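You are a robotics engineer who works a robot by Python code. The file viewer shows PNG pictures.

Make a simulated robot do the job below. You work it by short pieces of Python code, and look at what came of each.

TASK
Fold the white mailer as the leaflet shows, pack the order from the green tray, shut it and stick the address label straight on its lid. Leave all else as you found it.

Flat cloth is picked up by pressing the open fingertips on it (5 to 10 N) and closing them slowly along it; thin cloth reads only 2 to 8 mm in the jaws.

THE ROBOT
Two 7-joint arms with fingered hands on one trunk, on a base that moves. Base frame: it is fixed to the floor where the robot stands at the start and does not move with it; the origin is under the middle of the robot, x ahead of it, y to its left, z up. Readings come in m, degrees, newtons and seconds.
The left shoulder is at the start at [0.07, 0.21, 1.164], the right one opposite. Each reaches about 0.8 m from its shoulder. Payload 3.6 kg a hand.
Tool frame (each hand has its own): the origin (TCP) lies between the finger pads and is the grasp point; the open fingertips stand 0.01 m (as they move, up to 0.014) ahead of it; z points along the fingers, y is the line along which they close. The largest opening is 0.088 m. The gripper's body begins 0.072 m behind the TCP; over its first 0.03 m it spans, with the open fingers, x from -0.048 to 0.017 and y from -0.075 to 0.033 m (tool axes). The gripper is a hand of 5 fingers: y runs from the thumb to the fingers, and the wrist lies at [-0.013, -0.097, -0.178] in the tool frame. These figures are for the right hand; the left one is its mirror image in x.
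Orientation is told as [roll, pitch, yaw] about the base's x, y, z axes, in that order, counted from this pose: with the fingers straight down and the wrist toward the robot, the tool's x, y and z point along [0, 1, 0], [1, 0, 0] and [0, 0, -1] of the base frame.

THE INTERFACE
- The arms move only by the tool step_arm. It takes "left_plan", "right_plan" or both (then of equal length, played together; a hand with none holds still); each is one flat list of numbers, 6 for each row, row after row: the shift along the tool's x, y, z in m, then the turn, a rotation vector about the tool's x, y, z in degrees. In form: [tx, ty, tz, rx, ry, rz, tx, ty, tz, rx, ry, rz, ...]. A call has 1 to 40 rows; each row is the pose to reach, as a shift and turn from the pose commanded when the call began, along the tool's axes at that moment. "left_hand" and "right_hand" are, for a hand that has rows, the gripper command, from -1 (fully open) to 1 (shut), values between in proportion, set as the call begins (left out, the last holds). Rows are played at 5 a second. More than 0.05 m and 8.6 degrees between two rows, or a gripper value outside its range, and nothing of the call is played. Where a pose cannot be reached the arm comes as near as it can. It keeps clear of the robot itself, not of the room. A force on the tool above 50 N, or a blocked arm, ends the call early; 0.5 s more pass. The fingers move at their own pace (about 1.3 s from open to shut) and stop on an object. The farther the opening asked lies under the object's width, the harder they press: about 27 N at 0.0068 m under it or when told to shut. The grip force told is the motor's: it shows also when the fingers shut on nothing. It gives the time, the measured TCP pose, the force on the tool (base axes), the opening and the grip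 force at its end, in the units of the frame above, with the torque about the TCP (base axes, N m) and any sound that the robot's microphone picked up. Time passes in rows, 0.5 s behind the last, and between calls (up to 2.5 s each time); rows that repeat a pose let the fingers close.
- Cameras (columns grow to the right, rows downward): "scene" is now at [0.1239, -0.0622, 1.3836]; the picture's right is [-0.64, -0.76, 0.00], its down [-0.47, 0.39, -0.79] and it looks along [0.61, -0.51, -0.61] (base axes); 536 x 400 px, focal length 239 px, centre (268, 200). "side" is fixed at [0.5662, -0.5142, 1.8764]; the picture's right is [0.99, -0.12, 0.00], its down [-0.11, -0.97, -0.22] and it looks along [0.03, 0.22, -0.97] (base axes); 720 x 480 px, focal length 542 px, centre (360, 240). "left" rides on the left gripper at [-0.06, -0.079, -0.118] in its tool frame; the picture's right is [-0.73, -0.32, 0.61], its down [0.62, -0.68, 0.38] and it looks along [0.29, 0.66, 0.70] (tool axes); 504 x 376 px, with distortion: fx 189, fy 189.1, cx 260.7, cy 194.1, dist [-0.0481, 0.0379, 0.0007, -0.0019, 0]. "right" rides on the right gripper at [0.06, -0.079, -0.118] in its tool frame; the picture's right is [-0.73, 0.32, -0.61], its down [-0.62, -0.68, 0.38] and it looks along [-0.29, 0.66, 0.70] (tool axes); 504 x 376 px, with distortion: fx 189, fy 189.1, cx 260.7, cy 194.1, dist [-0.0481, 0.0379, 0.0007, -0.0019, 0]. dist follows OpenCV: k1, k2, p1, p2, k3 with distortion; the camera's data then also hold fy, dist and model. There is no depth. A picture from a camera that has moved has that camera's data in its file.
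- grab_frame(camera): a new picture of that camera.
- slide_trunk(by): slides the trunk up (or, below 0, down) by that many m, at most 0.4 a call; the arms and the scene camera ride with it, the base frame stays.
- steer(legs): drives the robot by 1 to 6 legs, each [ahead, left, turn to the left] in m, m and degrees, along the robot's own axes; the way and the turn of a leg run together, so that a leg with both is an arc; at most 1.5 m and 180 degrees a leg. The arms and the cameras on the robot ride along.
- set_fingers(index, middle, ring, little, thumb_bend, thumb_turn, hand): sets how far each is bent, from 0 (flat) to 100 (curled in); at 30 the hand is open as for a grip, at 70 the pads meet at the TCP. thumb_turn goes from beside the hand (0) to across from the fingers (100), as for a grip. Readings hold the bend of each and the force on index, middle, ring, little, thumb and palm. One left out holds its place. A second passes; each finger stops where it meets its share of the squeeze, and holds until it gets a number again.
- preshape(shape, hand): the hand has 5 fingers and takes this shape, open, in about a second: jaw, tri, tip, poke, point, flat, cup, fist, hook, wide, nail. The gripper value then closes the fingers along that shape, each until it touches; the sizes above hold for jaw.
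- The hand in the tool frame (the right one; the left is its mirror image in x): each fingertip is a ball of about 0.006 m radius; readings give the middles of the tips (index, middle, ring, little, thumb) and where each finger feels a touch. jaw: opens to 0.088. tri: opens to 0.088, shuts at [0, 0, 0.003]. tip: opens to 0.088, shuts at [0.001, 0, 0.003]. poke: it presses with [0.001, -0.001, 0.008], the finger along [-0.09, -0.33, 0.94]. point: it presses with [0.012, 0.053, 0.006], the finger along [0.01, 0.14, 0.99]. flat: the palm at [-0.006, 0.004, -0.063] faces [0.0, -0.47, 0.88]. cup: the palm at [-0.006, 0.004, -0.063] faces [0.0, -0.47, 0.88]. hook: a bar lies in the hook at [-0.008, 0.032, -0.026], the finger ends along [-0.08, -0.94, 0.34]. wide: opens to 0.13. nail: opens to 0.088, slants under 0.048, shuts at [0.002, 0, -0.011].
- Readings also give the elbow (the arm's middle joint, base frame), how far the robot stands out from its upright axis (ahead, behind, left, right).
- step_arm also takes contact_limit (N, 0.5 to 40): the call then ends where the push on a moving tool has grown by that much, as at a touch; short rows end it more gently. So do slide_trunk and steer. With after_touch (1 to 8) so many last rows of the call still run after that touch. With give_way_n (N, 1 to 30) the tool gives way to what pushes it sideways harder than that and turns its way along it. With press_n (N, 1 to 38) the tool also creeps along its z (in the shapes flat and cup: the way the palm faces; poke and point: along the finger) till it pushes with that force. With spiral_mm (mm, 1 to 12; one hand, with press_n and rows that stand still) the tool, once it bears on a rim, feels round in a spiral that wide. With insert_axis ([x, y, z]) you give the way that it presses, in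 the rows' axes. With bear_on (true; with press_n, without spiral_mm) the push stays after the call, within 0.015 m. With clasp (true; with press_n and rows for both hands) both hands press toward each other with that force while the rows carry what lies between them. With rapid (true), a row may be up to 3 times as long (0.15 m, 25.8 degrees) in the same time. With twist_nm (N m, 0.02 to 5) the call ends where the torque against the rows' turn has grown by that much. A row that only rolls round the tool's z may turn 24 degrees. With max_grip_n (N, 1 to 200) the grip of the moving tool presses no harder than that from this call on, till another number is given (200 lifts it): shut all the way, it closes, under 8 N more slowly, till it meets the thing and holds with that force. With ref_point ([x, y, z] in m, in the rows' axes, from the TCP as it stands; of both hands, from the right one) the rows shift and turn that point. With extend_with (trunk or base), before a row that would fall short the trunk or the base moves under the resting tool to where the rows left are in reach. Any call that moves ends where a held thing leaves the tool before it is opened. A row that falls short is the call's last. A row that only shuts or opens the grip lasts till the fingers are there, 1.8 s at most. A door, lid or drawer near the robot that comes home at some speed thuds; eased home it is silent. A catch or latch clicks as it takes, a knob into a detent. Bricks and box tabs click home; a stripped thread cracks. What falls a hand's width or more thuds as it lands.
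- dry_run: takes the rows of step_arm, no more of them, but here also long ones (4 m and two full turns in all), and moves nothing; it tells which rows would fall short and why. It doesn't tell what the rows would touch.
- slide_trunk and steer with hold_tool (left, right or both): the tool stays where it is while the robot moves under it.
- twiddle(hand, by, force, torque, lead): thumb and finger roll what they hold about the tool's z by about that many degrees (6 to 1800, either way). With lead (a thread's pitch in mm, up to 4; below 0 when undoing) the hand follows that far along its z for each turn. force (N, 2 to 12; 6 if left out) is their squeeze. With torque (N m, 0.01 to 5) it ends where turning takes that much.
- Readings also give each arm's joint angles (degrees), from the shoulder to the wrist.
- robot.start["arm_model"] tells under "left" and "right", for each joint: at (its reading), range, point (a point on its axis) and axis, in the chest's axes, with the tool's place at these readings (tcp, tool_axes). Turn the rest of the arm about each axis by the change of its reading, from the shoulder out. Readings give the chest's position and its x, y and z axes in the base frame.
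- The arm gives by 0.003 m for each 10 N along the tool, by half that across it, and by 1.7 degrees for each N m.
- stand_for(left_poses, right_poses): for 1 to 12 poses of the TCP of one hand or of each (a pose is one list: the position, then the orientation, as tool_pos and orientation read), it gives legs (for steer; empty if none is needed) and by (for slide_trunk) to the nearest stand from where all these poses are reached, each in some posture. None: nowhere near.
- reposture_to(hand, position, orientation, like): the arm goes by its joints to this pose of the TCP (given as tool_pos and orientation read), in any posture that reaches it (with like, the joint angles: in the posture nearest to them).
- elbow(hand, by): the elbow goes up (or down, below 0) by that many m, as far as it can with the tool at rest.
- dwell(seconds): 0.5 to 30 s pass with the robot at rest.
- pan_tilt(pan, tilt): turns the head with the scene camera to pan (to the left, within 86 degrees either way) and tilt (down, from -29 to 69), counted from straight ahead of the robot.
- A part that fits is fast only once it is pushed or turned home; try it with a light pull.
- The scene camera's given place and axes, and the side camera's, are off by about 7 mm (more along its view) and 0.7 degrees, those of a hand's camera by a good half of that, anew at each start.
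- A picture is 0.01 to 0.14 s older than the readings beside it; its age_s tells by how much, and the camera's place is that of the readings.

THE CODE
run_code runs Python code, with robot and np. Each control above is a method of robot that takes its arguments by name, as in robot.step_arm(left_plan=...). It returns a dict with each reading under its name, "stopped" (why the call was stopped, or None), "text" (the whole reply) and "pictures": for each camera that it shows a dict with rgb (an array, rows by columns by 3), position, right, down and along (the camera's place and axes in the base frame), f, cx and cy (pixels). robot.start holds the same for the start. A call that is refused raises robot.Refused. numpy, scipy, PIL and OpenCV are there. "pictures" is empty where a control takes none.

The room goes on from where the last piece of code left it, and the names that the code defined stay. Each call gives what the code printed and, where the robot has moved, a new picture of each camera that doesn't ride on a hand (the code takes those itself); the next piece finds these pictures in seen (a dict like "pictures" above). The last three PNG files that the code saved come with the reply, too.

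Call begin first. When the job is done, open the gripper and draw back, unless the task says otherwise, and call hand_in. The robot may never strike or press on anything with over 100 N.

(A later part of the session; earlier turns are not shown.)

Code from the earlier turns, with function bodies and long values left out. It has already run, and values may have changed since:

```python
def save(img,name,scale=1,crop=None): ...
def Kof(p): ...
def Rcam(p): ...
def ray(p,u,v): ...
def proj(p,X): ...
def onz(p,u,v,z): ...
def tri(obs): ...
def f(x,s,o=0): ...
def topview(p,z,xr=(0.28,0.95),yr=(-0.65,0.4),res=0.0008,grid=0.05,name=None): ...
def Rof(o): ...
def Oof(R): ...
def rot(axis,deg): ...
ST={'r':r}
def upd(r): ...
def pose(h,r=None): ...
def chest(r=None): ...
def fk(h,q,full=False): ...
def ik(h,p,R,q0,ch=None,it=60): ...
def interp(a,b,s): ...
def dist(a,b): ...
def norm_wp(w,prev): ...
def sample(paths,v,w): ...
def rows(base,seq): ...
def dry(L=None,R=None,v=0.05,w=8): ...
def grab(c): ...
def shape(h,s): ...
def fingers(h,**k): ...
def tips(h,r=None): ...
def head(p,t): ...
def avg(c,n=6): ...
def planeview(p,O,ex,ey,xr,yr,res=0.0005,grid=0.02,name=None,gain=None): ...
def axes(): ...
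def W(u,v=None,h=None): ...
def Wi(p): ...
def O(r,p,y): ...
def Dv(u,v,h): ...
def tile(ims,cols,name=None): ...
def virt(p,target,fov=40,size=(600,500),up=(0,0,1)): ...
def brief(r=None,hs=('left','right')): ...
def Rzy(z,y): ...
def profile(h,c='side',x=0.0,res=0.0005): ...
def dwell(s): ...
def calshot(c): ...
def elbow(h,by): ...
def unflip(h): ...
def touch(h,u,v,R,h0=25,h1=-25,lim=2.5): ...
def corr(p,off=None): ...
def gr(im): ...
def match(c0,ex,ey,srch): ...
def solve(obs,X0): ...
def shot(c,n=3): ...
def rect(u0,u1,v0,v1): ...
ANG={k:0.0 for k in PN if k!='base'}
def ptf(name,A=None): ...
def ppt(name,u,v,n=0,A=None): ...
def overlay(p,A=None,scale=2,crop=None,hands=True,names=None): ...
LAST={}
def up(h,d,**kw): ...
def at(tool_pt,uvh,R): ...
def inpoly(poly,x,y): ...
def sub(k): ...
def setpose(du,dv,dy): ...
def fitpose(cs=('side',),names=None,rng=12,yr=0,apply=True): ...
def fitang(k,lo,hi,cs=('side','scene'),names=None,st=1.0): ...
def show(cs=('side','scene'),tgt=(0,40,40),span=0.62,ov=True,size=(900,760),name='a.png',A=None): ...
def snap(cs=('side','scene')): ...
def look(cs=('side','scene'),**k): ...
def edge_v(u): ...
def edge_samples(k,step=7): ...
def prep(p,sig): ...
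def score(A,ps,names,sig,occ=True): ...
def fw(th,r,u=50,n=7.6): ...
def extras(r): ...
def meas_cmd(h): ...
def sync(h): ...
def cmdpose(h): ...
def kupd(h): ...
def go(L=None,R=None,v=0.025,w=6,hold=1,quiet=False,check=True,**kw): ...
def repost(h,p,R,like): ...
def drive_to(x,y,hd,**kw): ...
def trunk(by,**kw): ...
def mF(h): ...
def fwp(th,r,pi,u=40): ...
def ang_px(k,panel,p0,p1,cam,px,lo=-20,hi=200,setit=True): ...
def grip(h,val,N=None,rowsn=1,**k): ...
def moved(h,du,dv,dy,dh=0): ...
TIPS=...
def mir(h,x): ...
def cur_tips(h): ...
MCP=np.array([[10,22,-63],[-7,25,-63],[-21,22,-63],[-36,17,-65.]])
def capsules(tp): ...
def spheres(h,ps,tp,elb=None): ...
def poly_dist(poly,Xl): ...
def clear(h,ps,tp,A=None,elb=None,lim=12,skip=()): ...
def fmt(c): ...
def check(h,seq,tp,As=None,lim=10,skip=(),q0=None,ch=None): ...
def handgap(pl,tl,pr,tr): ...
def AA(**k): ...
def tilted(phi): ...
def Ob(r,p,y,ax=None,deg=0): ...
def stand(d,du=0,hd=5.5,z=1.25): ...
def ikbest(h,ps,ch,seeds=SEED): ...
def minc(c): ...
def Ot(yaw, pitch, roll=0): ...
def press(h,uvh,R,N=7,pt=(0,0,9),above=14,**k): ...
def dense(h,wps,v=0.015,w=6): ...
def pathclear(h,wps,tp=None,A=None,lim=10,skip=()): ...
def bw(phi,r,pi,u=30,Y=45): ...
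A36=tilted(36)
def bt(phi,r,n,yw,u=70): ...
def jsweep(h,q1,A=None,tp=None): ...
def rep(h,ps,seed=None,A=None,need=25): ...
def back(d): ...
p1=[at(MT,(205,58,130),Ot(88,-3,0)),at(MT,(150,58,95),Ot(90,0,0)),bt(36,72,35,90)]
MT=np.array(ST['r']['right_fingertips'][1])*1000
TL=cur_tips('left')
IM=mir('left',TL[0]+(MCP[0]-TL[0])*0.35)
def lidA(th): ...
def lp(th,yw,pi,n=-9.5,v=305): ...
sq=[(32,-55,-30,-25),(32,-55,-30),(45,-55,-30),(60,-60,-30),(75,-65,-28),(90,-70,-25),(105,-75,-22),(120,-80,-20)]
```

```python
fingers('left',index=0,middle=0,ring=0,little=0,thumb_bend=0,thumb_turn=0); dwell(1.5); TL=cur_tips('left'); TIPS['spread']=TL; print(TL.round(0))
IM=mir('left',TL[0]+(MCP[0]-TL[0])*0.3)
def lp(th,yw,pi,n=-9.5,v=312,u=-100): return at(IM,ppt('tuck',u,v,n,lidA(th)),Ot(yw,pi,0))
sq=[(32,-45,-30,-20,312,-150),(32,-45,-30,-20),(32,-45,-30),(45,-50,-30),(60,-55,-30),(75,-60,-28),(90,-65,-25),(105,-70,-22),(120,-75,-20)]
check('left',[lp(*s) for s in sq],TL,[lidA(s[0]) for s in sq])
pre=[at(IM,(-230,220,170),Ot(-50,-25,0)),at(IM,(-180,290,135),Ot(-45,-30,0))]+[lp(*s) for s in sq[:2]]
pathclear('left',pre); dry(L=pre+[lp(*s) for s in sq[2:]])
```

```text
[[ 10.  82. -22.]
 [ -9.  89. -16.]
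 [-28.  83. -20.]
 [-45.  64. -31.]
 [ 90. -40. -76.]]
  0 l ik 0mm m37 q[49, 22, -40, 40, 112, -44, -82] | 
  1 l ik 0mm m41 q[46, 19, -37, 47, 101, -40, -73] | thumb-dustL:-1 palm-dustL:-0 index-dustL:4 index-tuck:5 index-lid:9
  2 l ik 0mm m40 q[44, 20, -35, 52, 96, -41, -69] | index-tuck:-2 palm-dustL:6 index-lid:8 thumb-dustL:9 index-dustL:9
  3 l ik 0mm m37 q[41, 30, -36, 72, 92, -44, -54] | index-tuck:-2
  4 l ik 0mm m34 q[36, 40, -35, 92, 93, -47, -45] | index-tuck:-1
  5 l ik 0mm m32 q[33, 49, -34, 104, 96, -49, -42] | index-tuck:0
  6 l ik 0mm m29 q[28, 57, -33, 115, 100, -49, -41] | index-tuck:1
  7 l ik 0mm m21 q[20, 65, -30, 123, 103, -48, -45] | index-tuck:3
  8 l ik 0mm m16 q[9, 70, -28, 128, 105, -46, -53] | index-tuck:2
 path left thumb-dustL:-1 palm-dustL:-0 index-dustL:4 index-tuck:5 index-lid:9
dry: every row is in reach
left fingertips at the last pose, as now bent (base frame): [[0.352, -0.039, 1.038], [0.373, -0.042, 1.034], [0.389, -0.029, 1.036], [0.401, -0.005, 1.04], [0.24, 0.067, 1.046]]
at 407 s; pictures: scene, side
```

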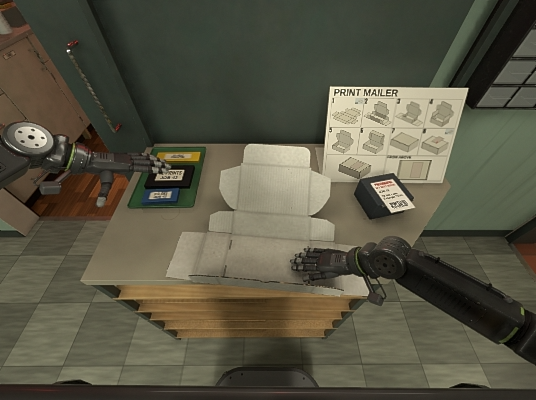

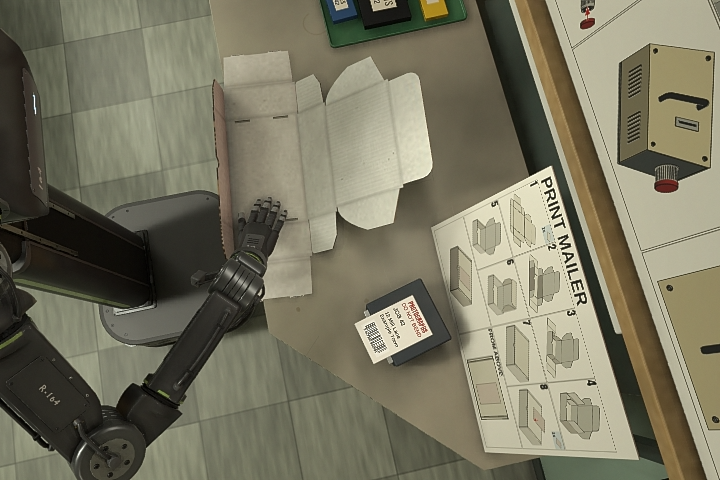

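```python
go(L=pre[:3],quiet=True); go(L=lp(32,-45,-30,-17),v=0.008)
go(L=[lp(*s) for s in sq[2:4]],v=0.012,hold=4); print(mF('left'),mF('right'))
look(tgt=(0,100,90),span=0.6,A=lidA(45),name='b.png')
go(L=[lp(*s) for s in sq[4:6]],v=0.012,hold=4); print(mF('left'),mF('right'))
look(tgt=(0,60,120),span=0.6,A=lidA(75))
```

```text
L uvh[-136.4  264.3   53.3] o[ -0.2 -30.  -45.1] F[ 0.4  0.5 -0.8] w139.9 g0.0 ff[0.0, 0.0, 0.1, 0.0, 0.0, 0.0] q[55, 27, -67, 49, 135, -30, -82]
 L uvh[-135.1  219.4  112.1] o[  0.3 -29.9 -50.3] F[ 0.5 -0.8  0.2] w141.0 g0.1 ff[0.7, 0.1, 0.1, 0.0, 0.0, 0.0] q[60, 41, -74, 73, 129, -26, -67]
[-0.34  0.28 -0.11] [-1.15 -0.   13.03]
 L uvh[-140.7  100.2  176.6] o[  0.2 -28.1 -59.9] F[-1.4  1.4 -0.1] w143.0 g0.3 ff[0.8, 0.0, 0.0, 0.0, 0.0, 0.0] q[66, 62, -81, 105, 125, -26, -56]
[-0.32  0.62  0.  ] [-0.83  0.01 12.95]
at 420 s; pictures: scene, side, b.png, a.png
```

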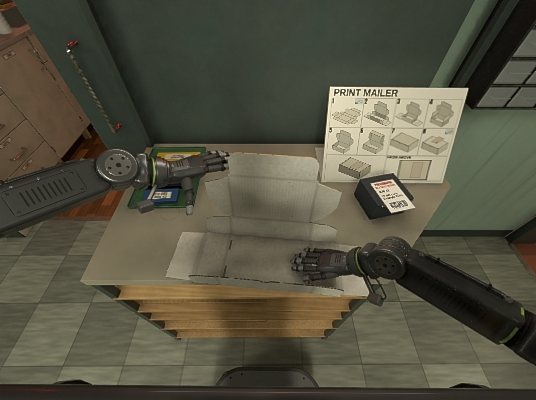

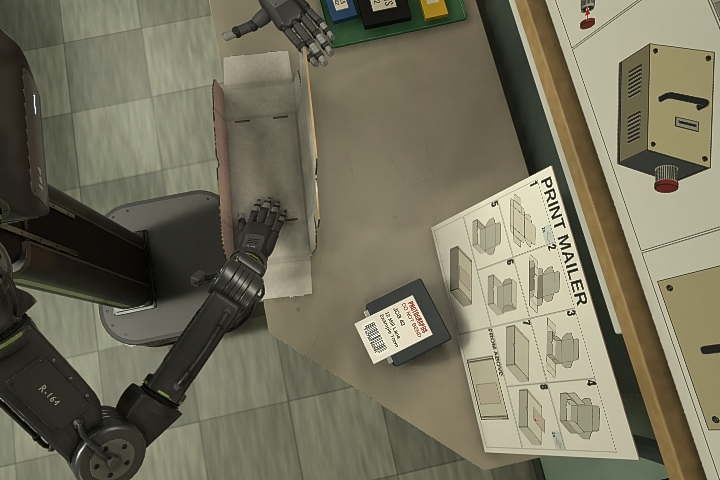

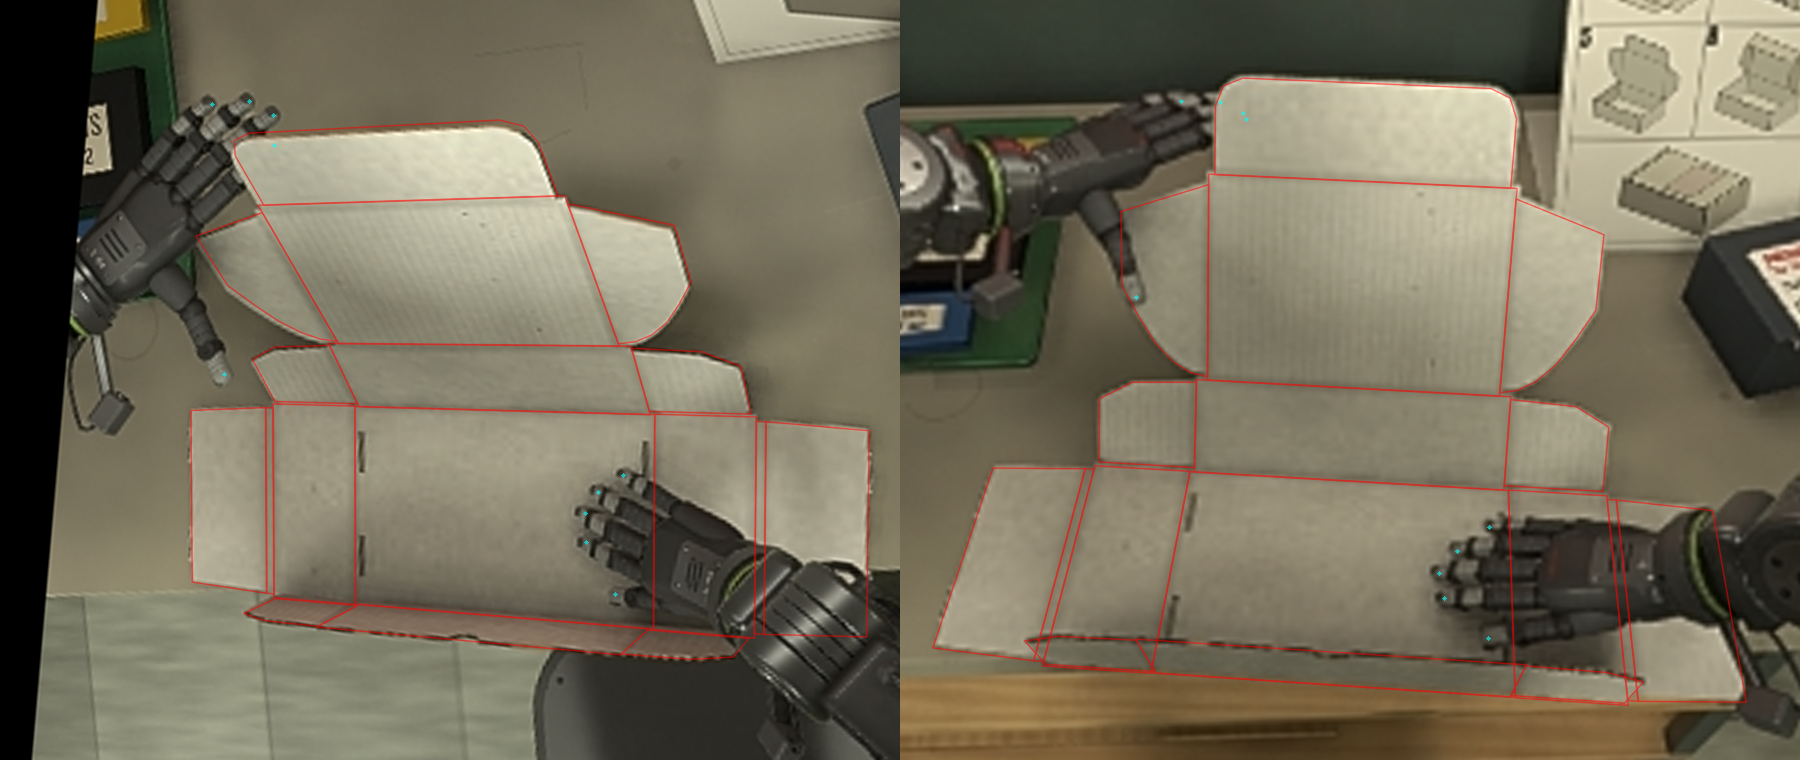

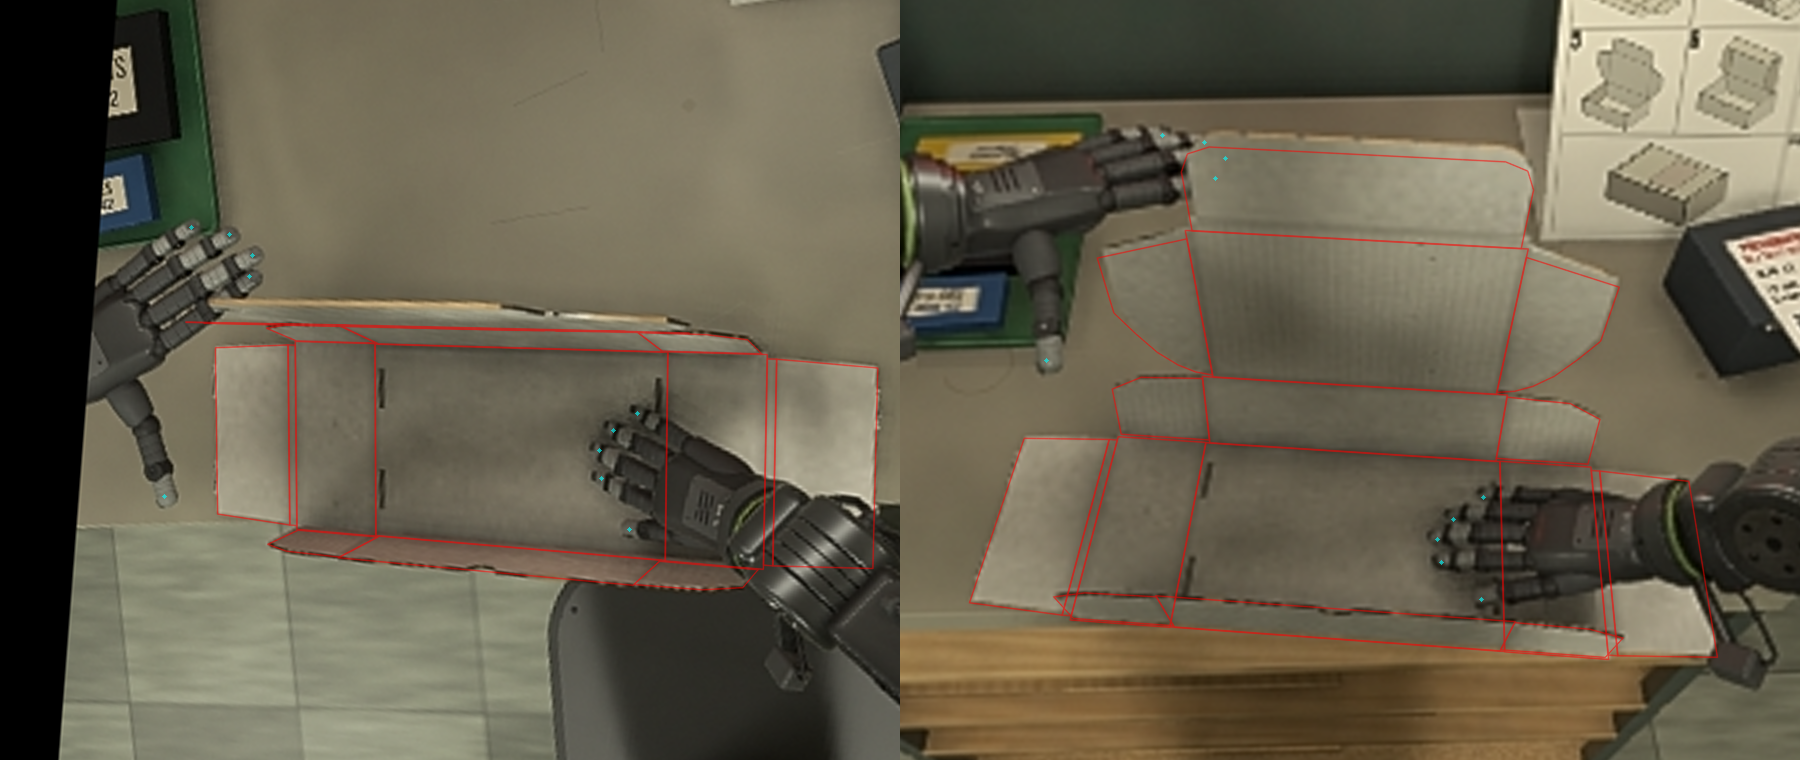

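```python
def fit2(k1,r1,k2,r2,cs=('side','scene'),names=None):
    ps=[LAST[c] for c in cs]; best=[]
    for a in np.arange(r1[0],r1[1]+.1,1.):
        for b in np.arange(r2[0],r2[1]+.1,1.):
            best.append((score(AA(**{k1:a,k2:b}),ps,names or sub(k1),0.9),a,b))
    best.sort(reverse=True); print(k1,k2,np.round(best[:3],1).tolist()); return best[0][1:]
go(L=[lp(90,-65,-25),lp(103,-70,-22),lp(113,-73,-20)],v=0.012,hold=4); print(mF('left'),mF('right'))
snap(); a,b=fit2('back',(105,122),'lid',(2,14)); show(tgt=(0,20,120),span=0.6,A=AA(back=a,lid=b),name='b.png')
go(L=[lp(103,-70,-22),lp(90,-65,-25),lp(75,-60,-28),lp(65,-58,-28)],v=0.012,hold=4); print(mF('left'),mF('right'))
snap(); ANG['back'],ANG['lid']=fit2('back',(75,98),'lid',(-3,8)); show(tgt=(0,20,120),span=0.6)
```

```text
L uvh[-150.5  -46.   153.1] o[ -0.2 -19.9 -73. ] F[-0.5  0.3 -0.2] w137.5 g0.7 ff[0.7, 0.0, 0.0, 0.0, 0.1, 0.0] q[65, 78, -86, 127, 121, -32, -59]
[-0.07  0.51  0.49] [-0.08 -0.27 12.79]
back lid [[111.1, 113.0, 10.0], [108.9, 119.0, 2.0], [106.8, 116.0, 6.0]]
 L uvh[-139.9  137.4  165.6] o[  0.2 -28.2 -58.1] F[ 0.8 -0.1 -0.4] w138.7 g0.1 ff[0.1, 0.0, 0.0, 0.0, 0.0, 0.1] q[66, 56, -80, 96, 127, -27, -59]
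[-0.07  0.25 -0.25] [-0.53 -0.24 13.01]
back lid [[151.4, 80.0, 1.0], [149.5, 82.0, -2.0], [148.2, 79.0, 2.0]]
at 430 s; pictures: scene, side, b.png, a.png
```

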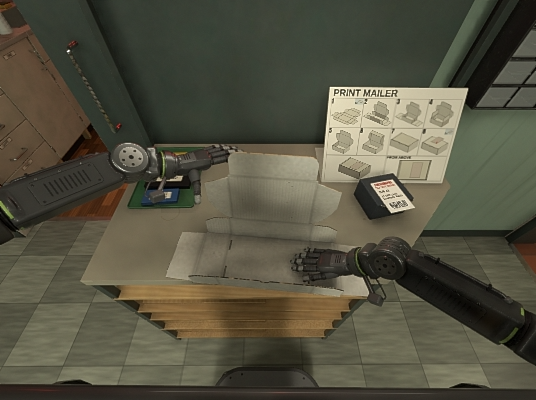

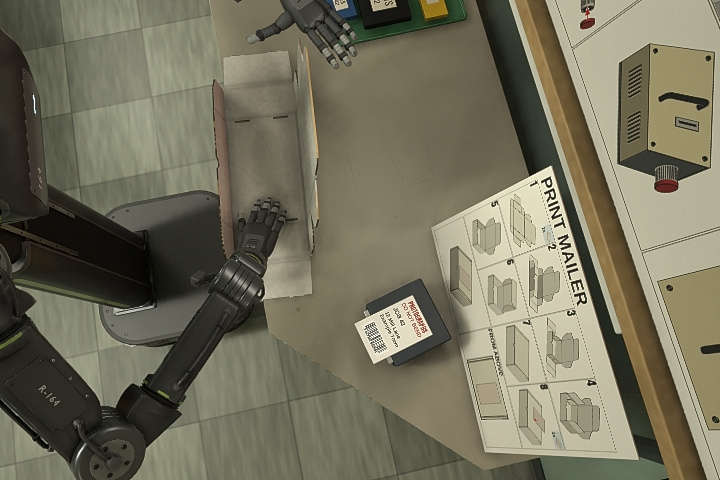

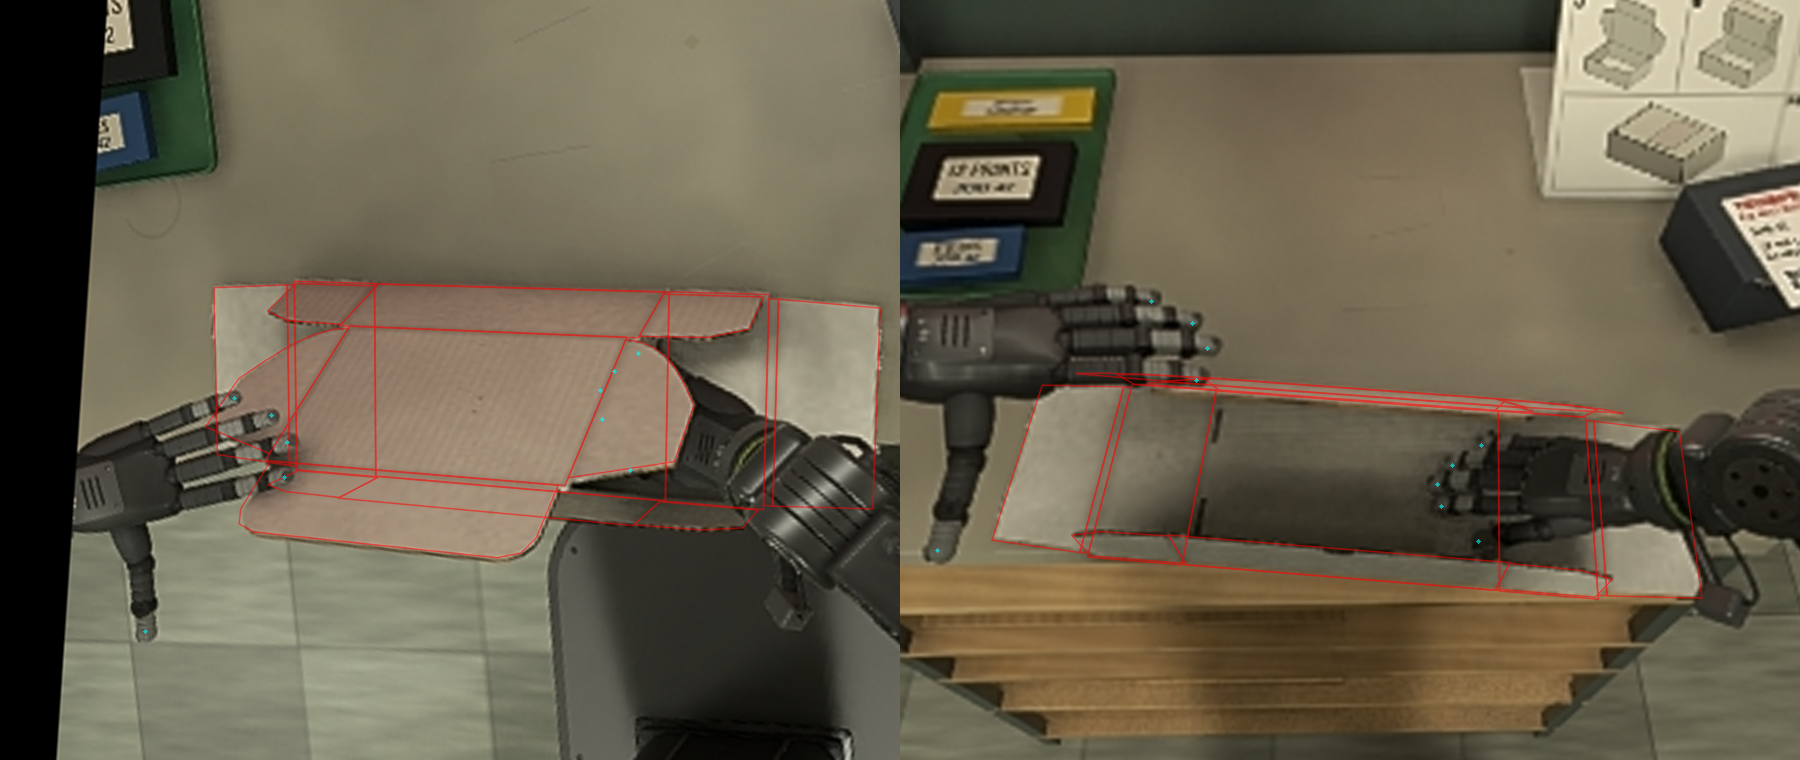

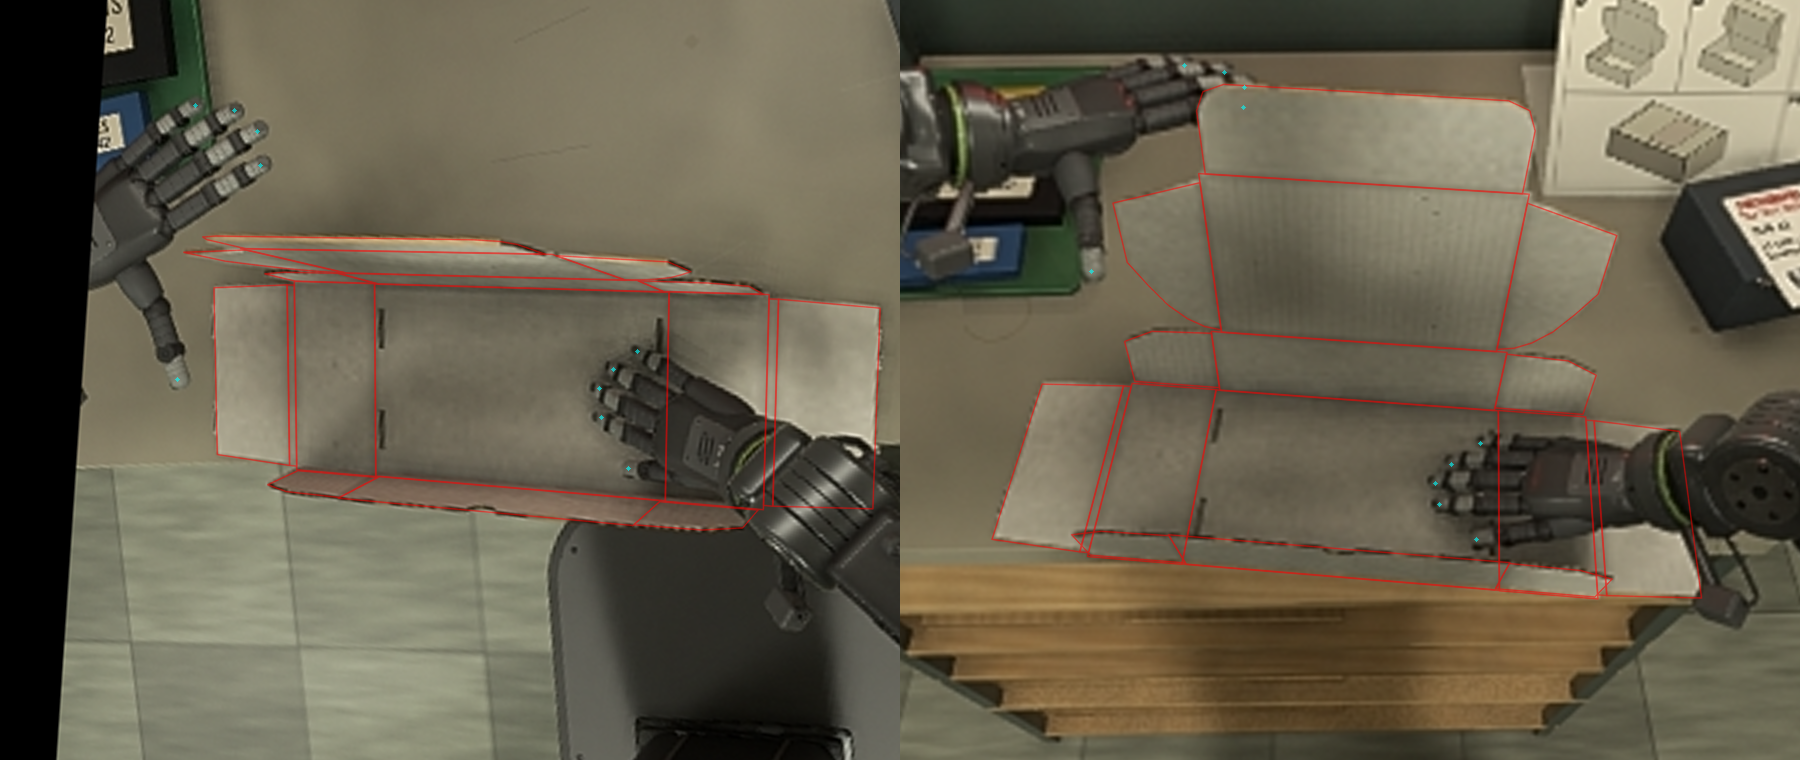

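```python
go(L=[lp(75,-60,-28),lp(90,-65,-25),lp(103,-70,-22),lp(113,-73,-20),lp(120,-75,-20)],v=0.012,hold=8); print(mF('left'),mF('right'))
go(L=[lp(103,-70,-22),lp(90,-65,-25),lp(75,-60,-28)],v=0.012,hold=4)
p,R=cmdpose('left'); go(L=(p+Dv(-70,-10,0),R))
snap(); ANG['back'],ANG['lid']=fit2('back',(78,98),'lid',(-2,6)); show(tgt=(0,20,120),span=0.6)
```

```text
L uvh[-149.5  -70.3  138.5] o[  0.  -20.3 -75.1] F[-0.1 -0.2  0.2] w144.4 g0.5 ff[1.0, 0.0, 0.0, 0.0, 0.1, 0.1] q[60, 80, -86, 128, 122, -31, -64]
[-0.05  0.24  0.47] [-0.36 -0.17 12.6 ]
 L uvh[-141.7   99.2  175.7] o[  0.1 -27.9 -60.2] F[-0.1 -0.1 -0.2] w139.0 g0.0 ff[0.0, 0.0, 0.0, 0.0, 0.1, 0.0] q[67, 62, -82, 104, 126, -26, -57]
 L uvh[-209.8   89.6  176.2] o[  0.1 -27.9 -60.3] F[-0.6 -0.2 -0.2] w139.0 g0.0 ff[0.0, 0.0, 0.0, 0.0, 0.0, 0.1] q[59, 69, -73, 100, 137, -36, -70]
back lid [[105.9, 90.0, 4.0], [103.3, 91.0, 3.0], [102.6, 91.0, 2.0]]
at 442 s; pictures: scene, side, a.png
```

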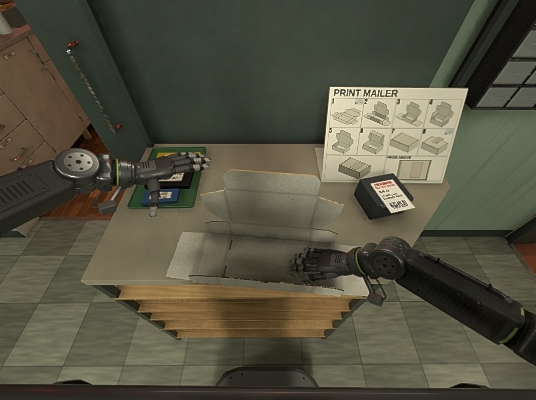

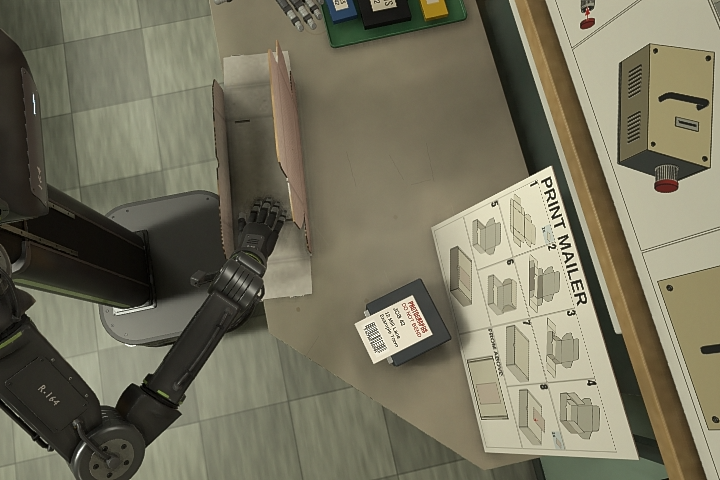

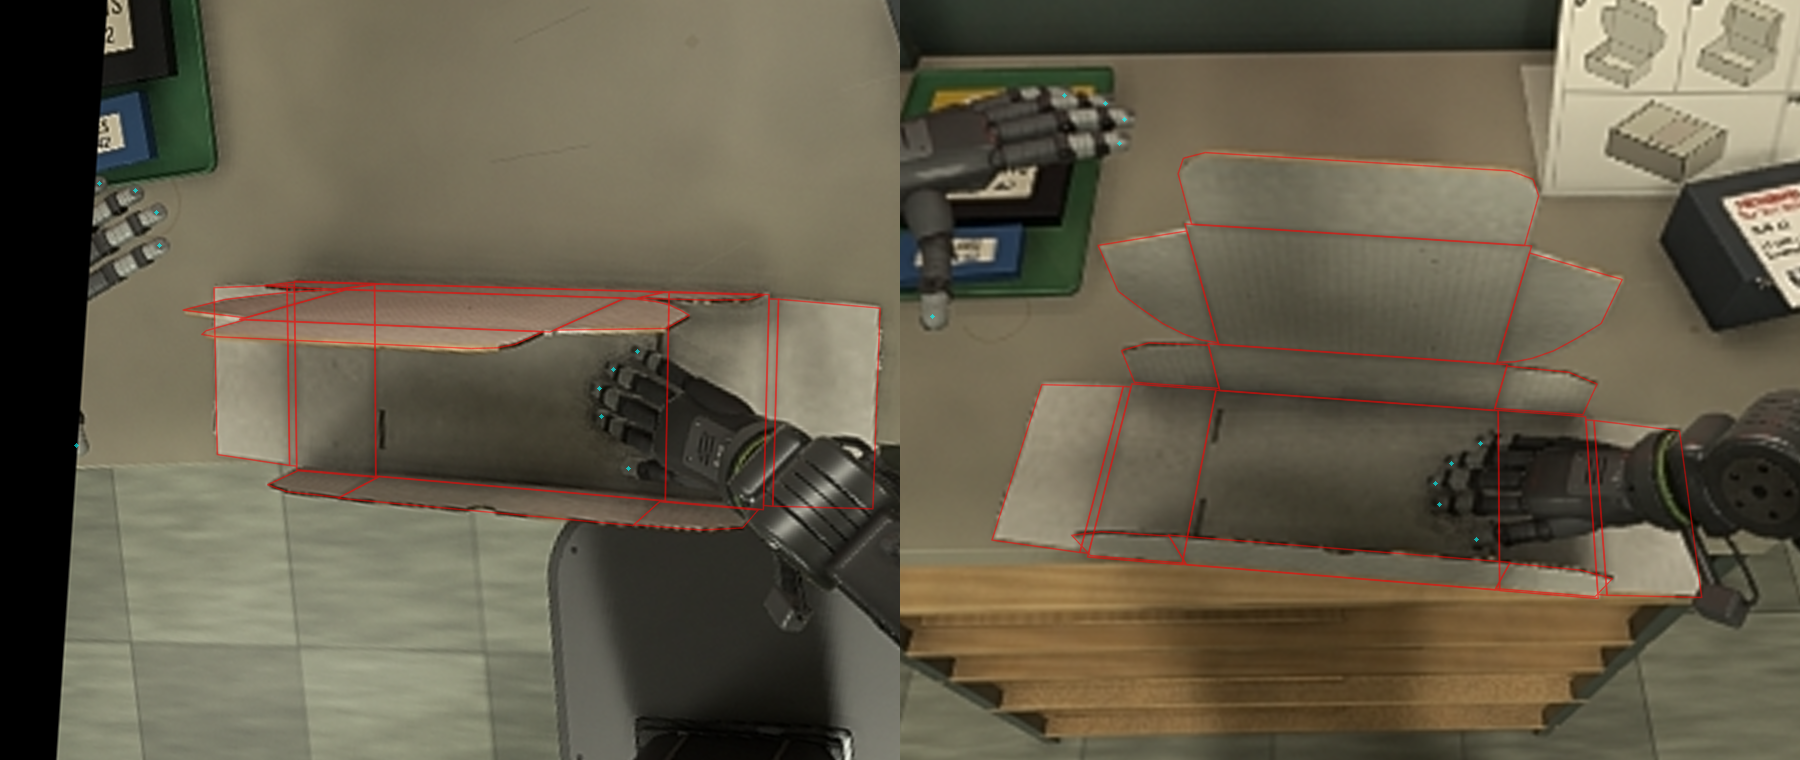

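```python
def longfinger(h):
    shape(h,'point'); dwell(0.7); fingers(h,index=0); dwell(1); 
    t=cur_tips(h); print(t.round(0).tolist(),ST['r'][h+'_bend']); return t
go(L=(W(-300,-20,140),Ot(-65,-10,0)),quiet=True)
TL=longfinger('left'); TIPS['long']=TL
IT=mir('left',TL[0])
def ep_(k,a,R,r=52,hh=38,n=7.6,pt=None):
    s=1 if k[-1]=='R' else -1; t=-1 if k[1]=='f' else 1
    return at(IT if pt is None else pt,ppt(k,s*(112.5+r),t*(74.7+hh),-n,AA(**{k:a})),R)
for pi in (0,10):
    R=Ot(-60,pi,0); print('efL',pi); al=(-15,0,30,60,90,123); check('left',[ep_('efL',a,R) for a in al],TL,[AA(efL=max(a,0)) for a in al])
    R=Ot(-80,pi,0); print('ebL',pi); check('left',[ep_('ebL',a,R) for a in al],TL,[AA(efL=92,ebL=max(a,0)) for a in al])
```

```text
[[10.0, 82.0, -21.0], [-8.0, -6.0, -48.0], [-22.0, -8.0, -53.0], [-31.0, -8.0, -56.0], [16.0, 26.0, -23.0]] [0.0, 100.0, 100.0, 100.0, 99.0, 87.0]
efL 0
  0 l ik 0mm m16 q[38, 85, -84, 128, 74, -23, -28] | 
  1 l ik 0mm m18 q[36, 84, -80, 126, 78, -25, -31] | index-efL:-0
  2 l ik 0mm m22 q[36, 80, -76, 122, 81, -28, -32] | index-efL:-0
  3 l ik 0mm m24 q[36, 76, -73, 120, 78, -32, -28] | index-efL:-0
  4 l ik 0mm m23 q[36, 71, -71, 121, 71, -36, -21] | index-efL:-0
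  5 l ik 0mm m21 q[35, 67, -71, 123, 63, -38, -12] | index-efL:-0
ebL 0
  0 l ik 0mm m22 q[57, 49, -76, 74, 110, -59, -76] | index-ebL:10
  1 l ik 0mm m23 q[55, 51, -75, 77, 109, -58, -75] | index-ebL:-3
  2 l ik 0mm m25 q[52, 56, -74, 85, 107, -56, -72] | index-ebL:-0
  3 l ik 0mm m28 q[50, 58, -74, 92, 104, -53, -67] | index-ebL:-0
  4 l ik 0mm m30 q[49, 58, -74, 97, 99, -51, -61] | index-ebL:-0
  5 l ik 0mm m31 q[50, 54, -75, 98, 96, -50, -55] | index-ebL:-0
efL 10
  0 l ik 0mm m12 q[42, 83, -83, 132, 64, -39, -13] | 
  1 l ik 0mm m14 q[41, 82, -79, 130, 67, -40, -16] | index-efL:-0
  2 l ik 0mm m18 q[41, 78, -76, 126, 70, -43, -18] | index-efL:-0
  3 l ik 0mm m20 q[43, 73, -75, 124, 69, -47, -16] | index-efL:-0
  4 l ik 0mm m21 q[44, 68, -75, 123, 66, -50, -11] | index-efL:-0
  5 l ik 0mm m19 q[45, 64, -76, 125, 61, -52, -4] | index-efL:-0
ebL 10
  0 l ik 0mm m21 q[65, 49, -84, 79, 101, -60, -64] | 
  1 l ik 0mm m22 q[65, 51, -85, 83, 101, -59, -63] | index-ebL:-2
  2 l ik 0mm m25 q[64, 56, -86, 90, 99, -56, -59] | index-ebL:-0
  3 l ik 0mm m26 q[62, 58, -86, 97, 95, -55, -53] | index-ebL:-0
  4 l ik 0mm m27 q[62, 57, -86, 101, 91, -54, -47] | index-ebL:-0
  5 l ik 0mm m27 q[62, 53, -87, 102, 88, -54, -42] | index-ebL:-0 palm-dustL:2 little-dustL:5
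at 448 s; pictures: scene, side
```

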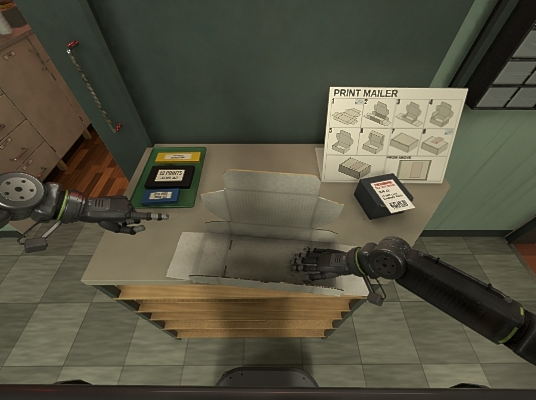

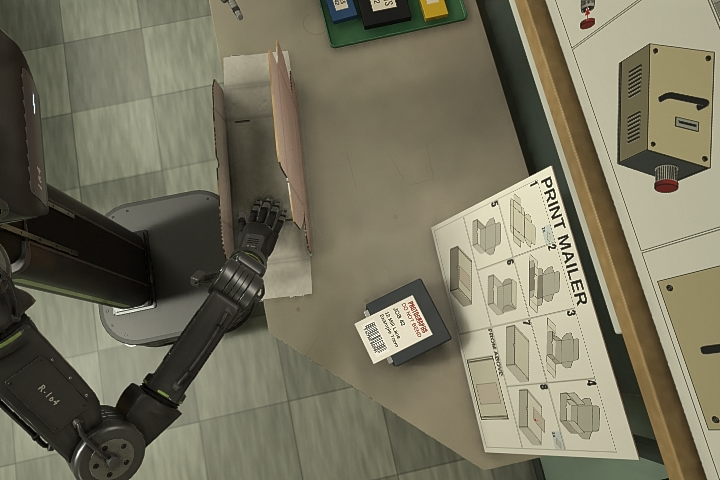

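```python
brief(); elbow('left',-0.06); sync('left')
R=Ot(-60,0,0)
pre=[at(IT,(-220,-30,100),R),at(IT,(-200,-105,50),R),ep_('efL',-15,R,hh=32)]
assert pathclear('left',pre)>3
go(L=pre)
go(L=[ep_('efL',a,R,hh=32) for a in (0,15,30,45)],v=0.006,hold=4); print(mF('left'))
go(L=[ep_('efL',a,R,hh=32) for a in (60,75,90,105,122)],v=0.006,hold=6); print(mF('left'))
look(tgt=(-80,0,40),span=0.4,A=AA(efL=122),name='b.png')
go(L=[ep_('efL',a,R,hh=32) for a in (105,90,75,60)],v=0.01)
snap(); fitang('efL',70,120); show(tgt=(-80,0,40),span=0.4)
```

```text
L uvh[-299.4  -20.4  139.9] o[ -0.1 -10.  -64.9] F[-0.5  0.3  0.3] w40.6 g0.2 ff[0.1, 0.0, 0.0, 0.1, 0.1, 0.0] q[57, 86, -75, 110, 127, -47, -69]
 R uvh[149.1 -26.7 -13. ] o[-0.2 -2.1 75.7] F[ 0.   0.4 12.3] w0.0 g0.1 ff[0.0, 12.6, 0.1, 0.0, 0.0, 0.0] q[14, 54, -47, 115, 65, -48, -32]
None [0.0609, 0.3593, 1.1741]
 L uvh[-299.4  -20.5  139.8] o[ -0.1 -10.  -64.9] F[-0.1  0.4 -0.1] w40.6 g0.1 ff[0.1, 0.1, 0.0, 0.0, 0.0, 0.1] q[1, 76, -10, 110, 113, -58, -61]
 path left 
 L uvh[-235.2 -132.2   11.5] o[  0.1   0.2 -59.9] F[0.3 0.1 0.3] w40.6 g0.2 ff[0.0, 0.1, 0.1, 0.1, 0.0, 0.0] q[-24, 76, -17, 127, 74, -34, -35]
 L uvh[-232.3  -77.3   13.2] o[  0.2   0.  -60. ] F[-0.1 -0.8  0.3] w43.4 g0.7 ff[0.8, 0.1, 0.0, 0.0, 0.1, 0.1] q[-7, 65, -22, 120, 75, -48, -38]
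[-0.58 -0.5  -0.13]
 L uvh[-166.8  -60.7   16.1] o[  0.    0.1 -59.7] F[0.2 1.5 1. ] w45.4 g0.4 ff[0.8, 0.1, 0.1, 0.0, 0.0, 0.1] q[2, 54, -30, 122, 62, -56, -27]
[-0.38  0.73  0.05]
 L uvh[-219.8  -66.3   14.3] o[  0.1   0.  -60.1] F[-0.4 -0.1  0. ] w40.1 g0.1 ff[0.0, 0.0, 0.0, 0.1, 0.1, 0.0] q[-4, 62, -23, 120, 73, -51, -36]
efL 77.0 score 2.6 med 1.9
at 465 s; pictures: scene, side, b.png, a.png
```

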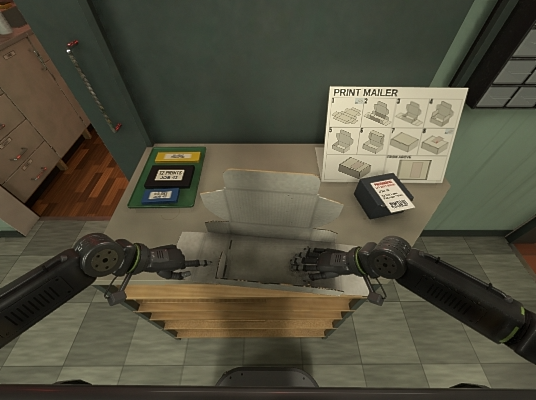

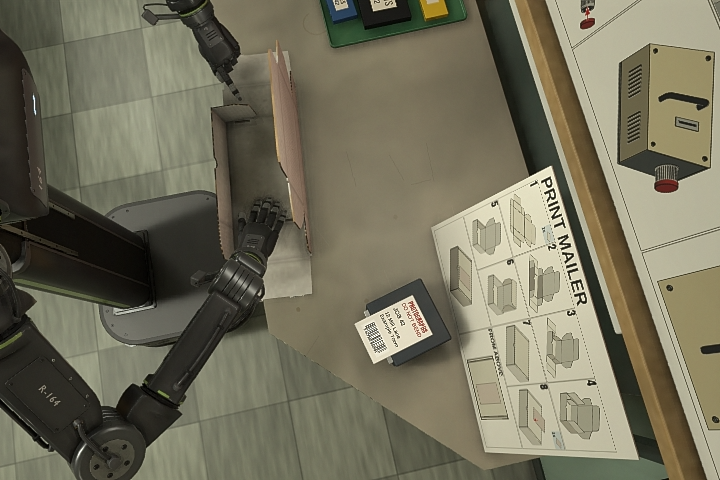

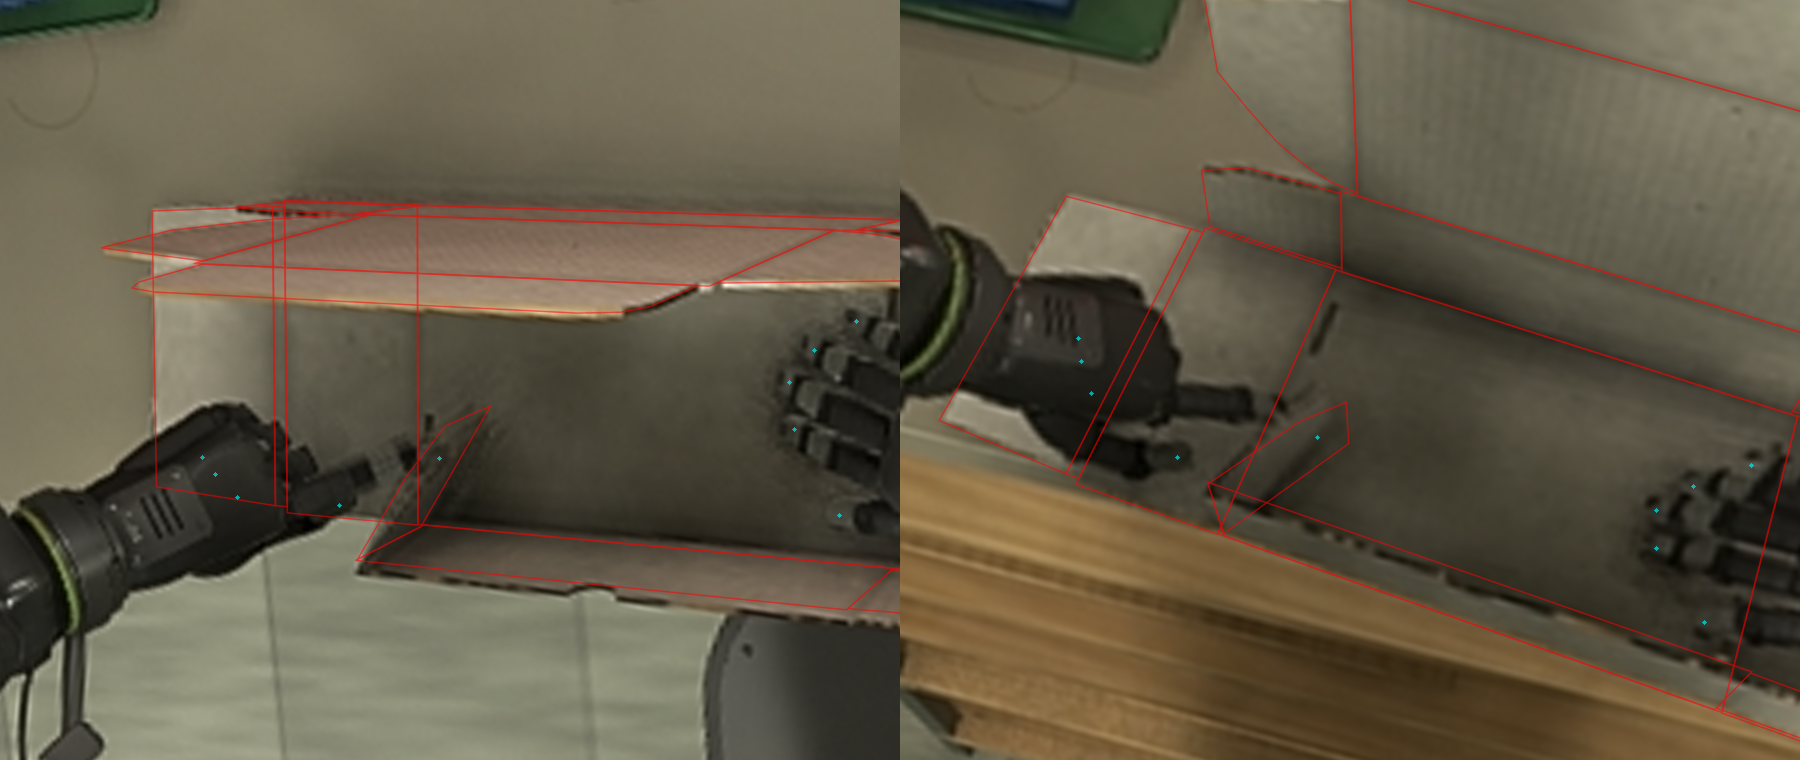

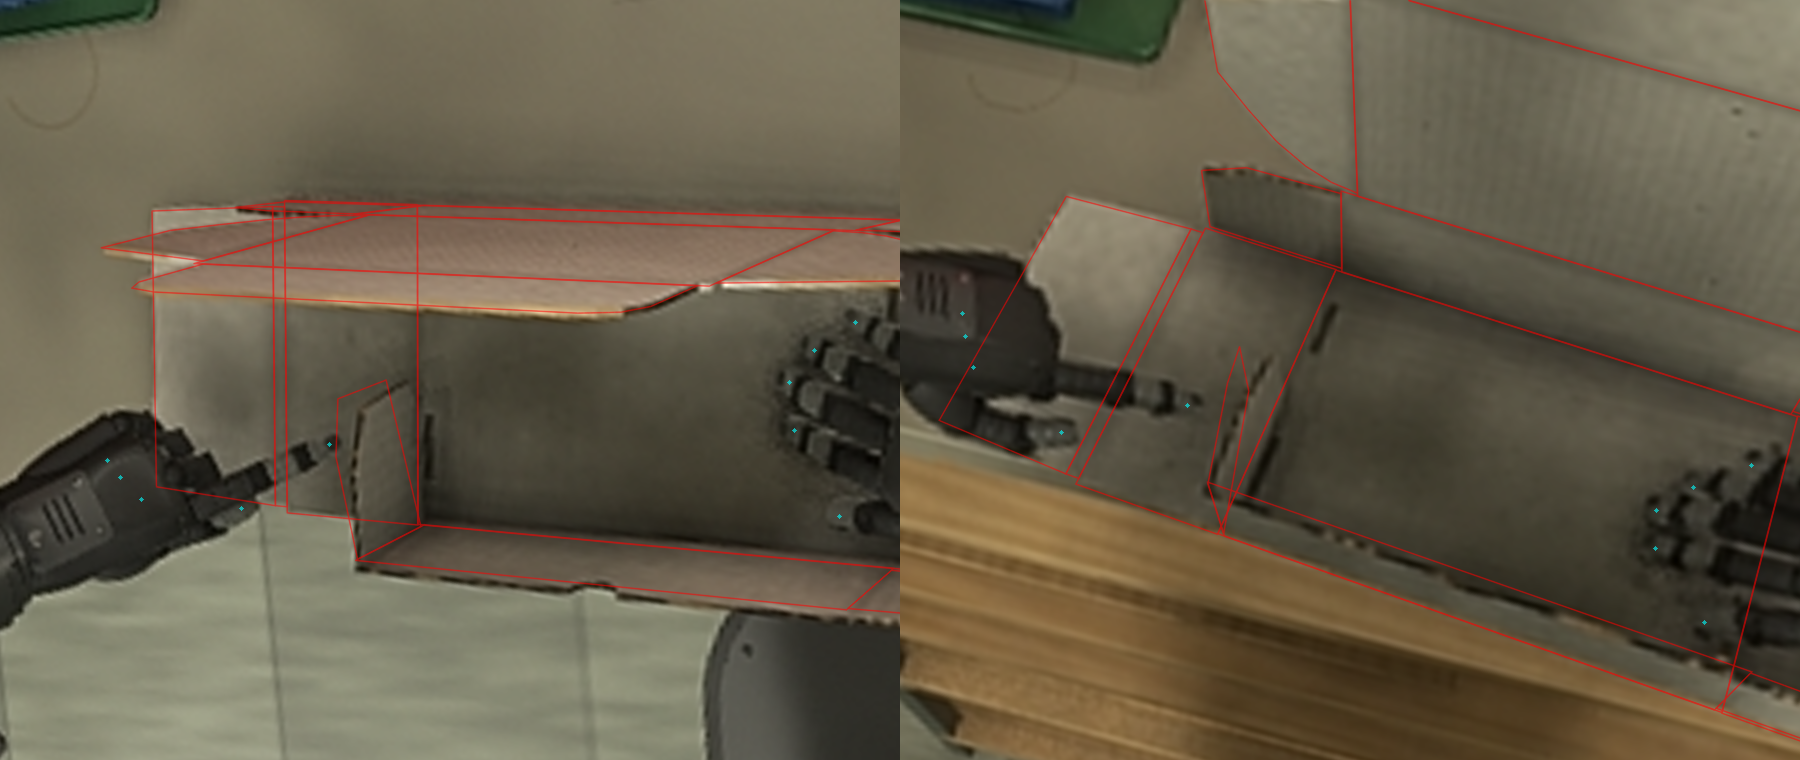

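```python
ang_px('front','front',(-112,-143),(112,-143),'side',(500,584),60,120)
ang_px('efL','efL',(-112.5,-141),(-159,-138.5),'side',(359,420),60,120)
go(L=[ep_('efL',a,R,hh=28) for a in (75,90,105,118,128)],v=0.006,hold=6,quiet=True)
go(L=[ep_('efL',a,R,hh=28) for a in (110,90,70)],v=0.01,quiet=True); ANG['efL']=91
R2=Ot(-80,0,0)
pre=[at(IT,(-210,-10,50),Ot(-70,0,0)),at(IT,(-215,95,42),R2),ep_('ebL',-15,R2,hh=30)]
assert pathclear('left',pre)>2
go(L=pre)
go(L=[ep_('ebL',a,R2,hh=30) for a in (0,15,30,45,60)],v=0.006,hold=4); print(mF('left'))
look(tgt=(-80,0,40),span=0.4,A=AA(ebL=60),name='b.png')
go(L=[ep_('ebL',a,R2,hh=30) for a in (75,90,105,118,127)],v=0.006,hold=6); print(mF('left'))
go(L=[ep_('ebL',a,R2,hh=30) for a in (105,90,75,60)],v=0.01,quiet=True); ANG['ebL']=91
snap(('side','scene','left')); show(('side','scene','left'),tgt=(-80,0,40),span=0.4)
```

```text
front side 83.0 err px 0.3
efL side 90.5 err px 45.8
 path left index-ebL:9
 L uvh[-242.1   91.6   10.1] o[ -0.3   0.  -80.5] F[-0.4  0.2  0.4] w39.6 g0.1 ff[0.1, 0.0, 0.0, 0.0, 0.0, 0.0] q[44, 44, -54, 72, 96, -69, -75]
 L uvh[-229.    30.    10.3] o[  0.   -0.2 -80.2] F[-0.3  0.8 -0.4] w44.6 g0.7 ff[0.9, 0.0, 0.0, 0.0, 0.0, 0.1] q[35, 54, -53, 91, 95, -62, -67]
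[-0.55  0.2   0.05]
 L uvh[-170.5   25.1    9.7] o[ -0.1  -0.2 -80.3] F[-0.8 -1.5 -0.4] w45.5 g0.1 ff[1.0, 0.1, 0.0, 0.0, 0.1, 0.1] q[37, 50, -57, 97, 88, -59, -56]
[-0.4  -0.4   0.08]
at 486 s; pictures: scene, side, b.png, a.png
```

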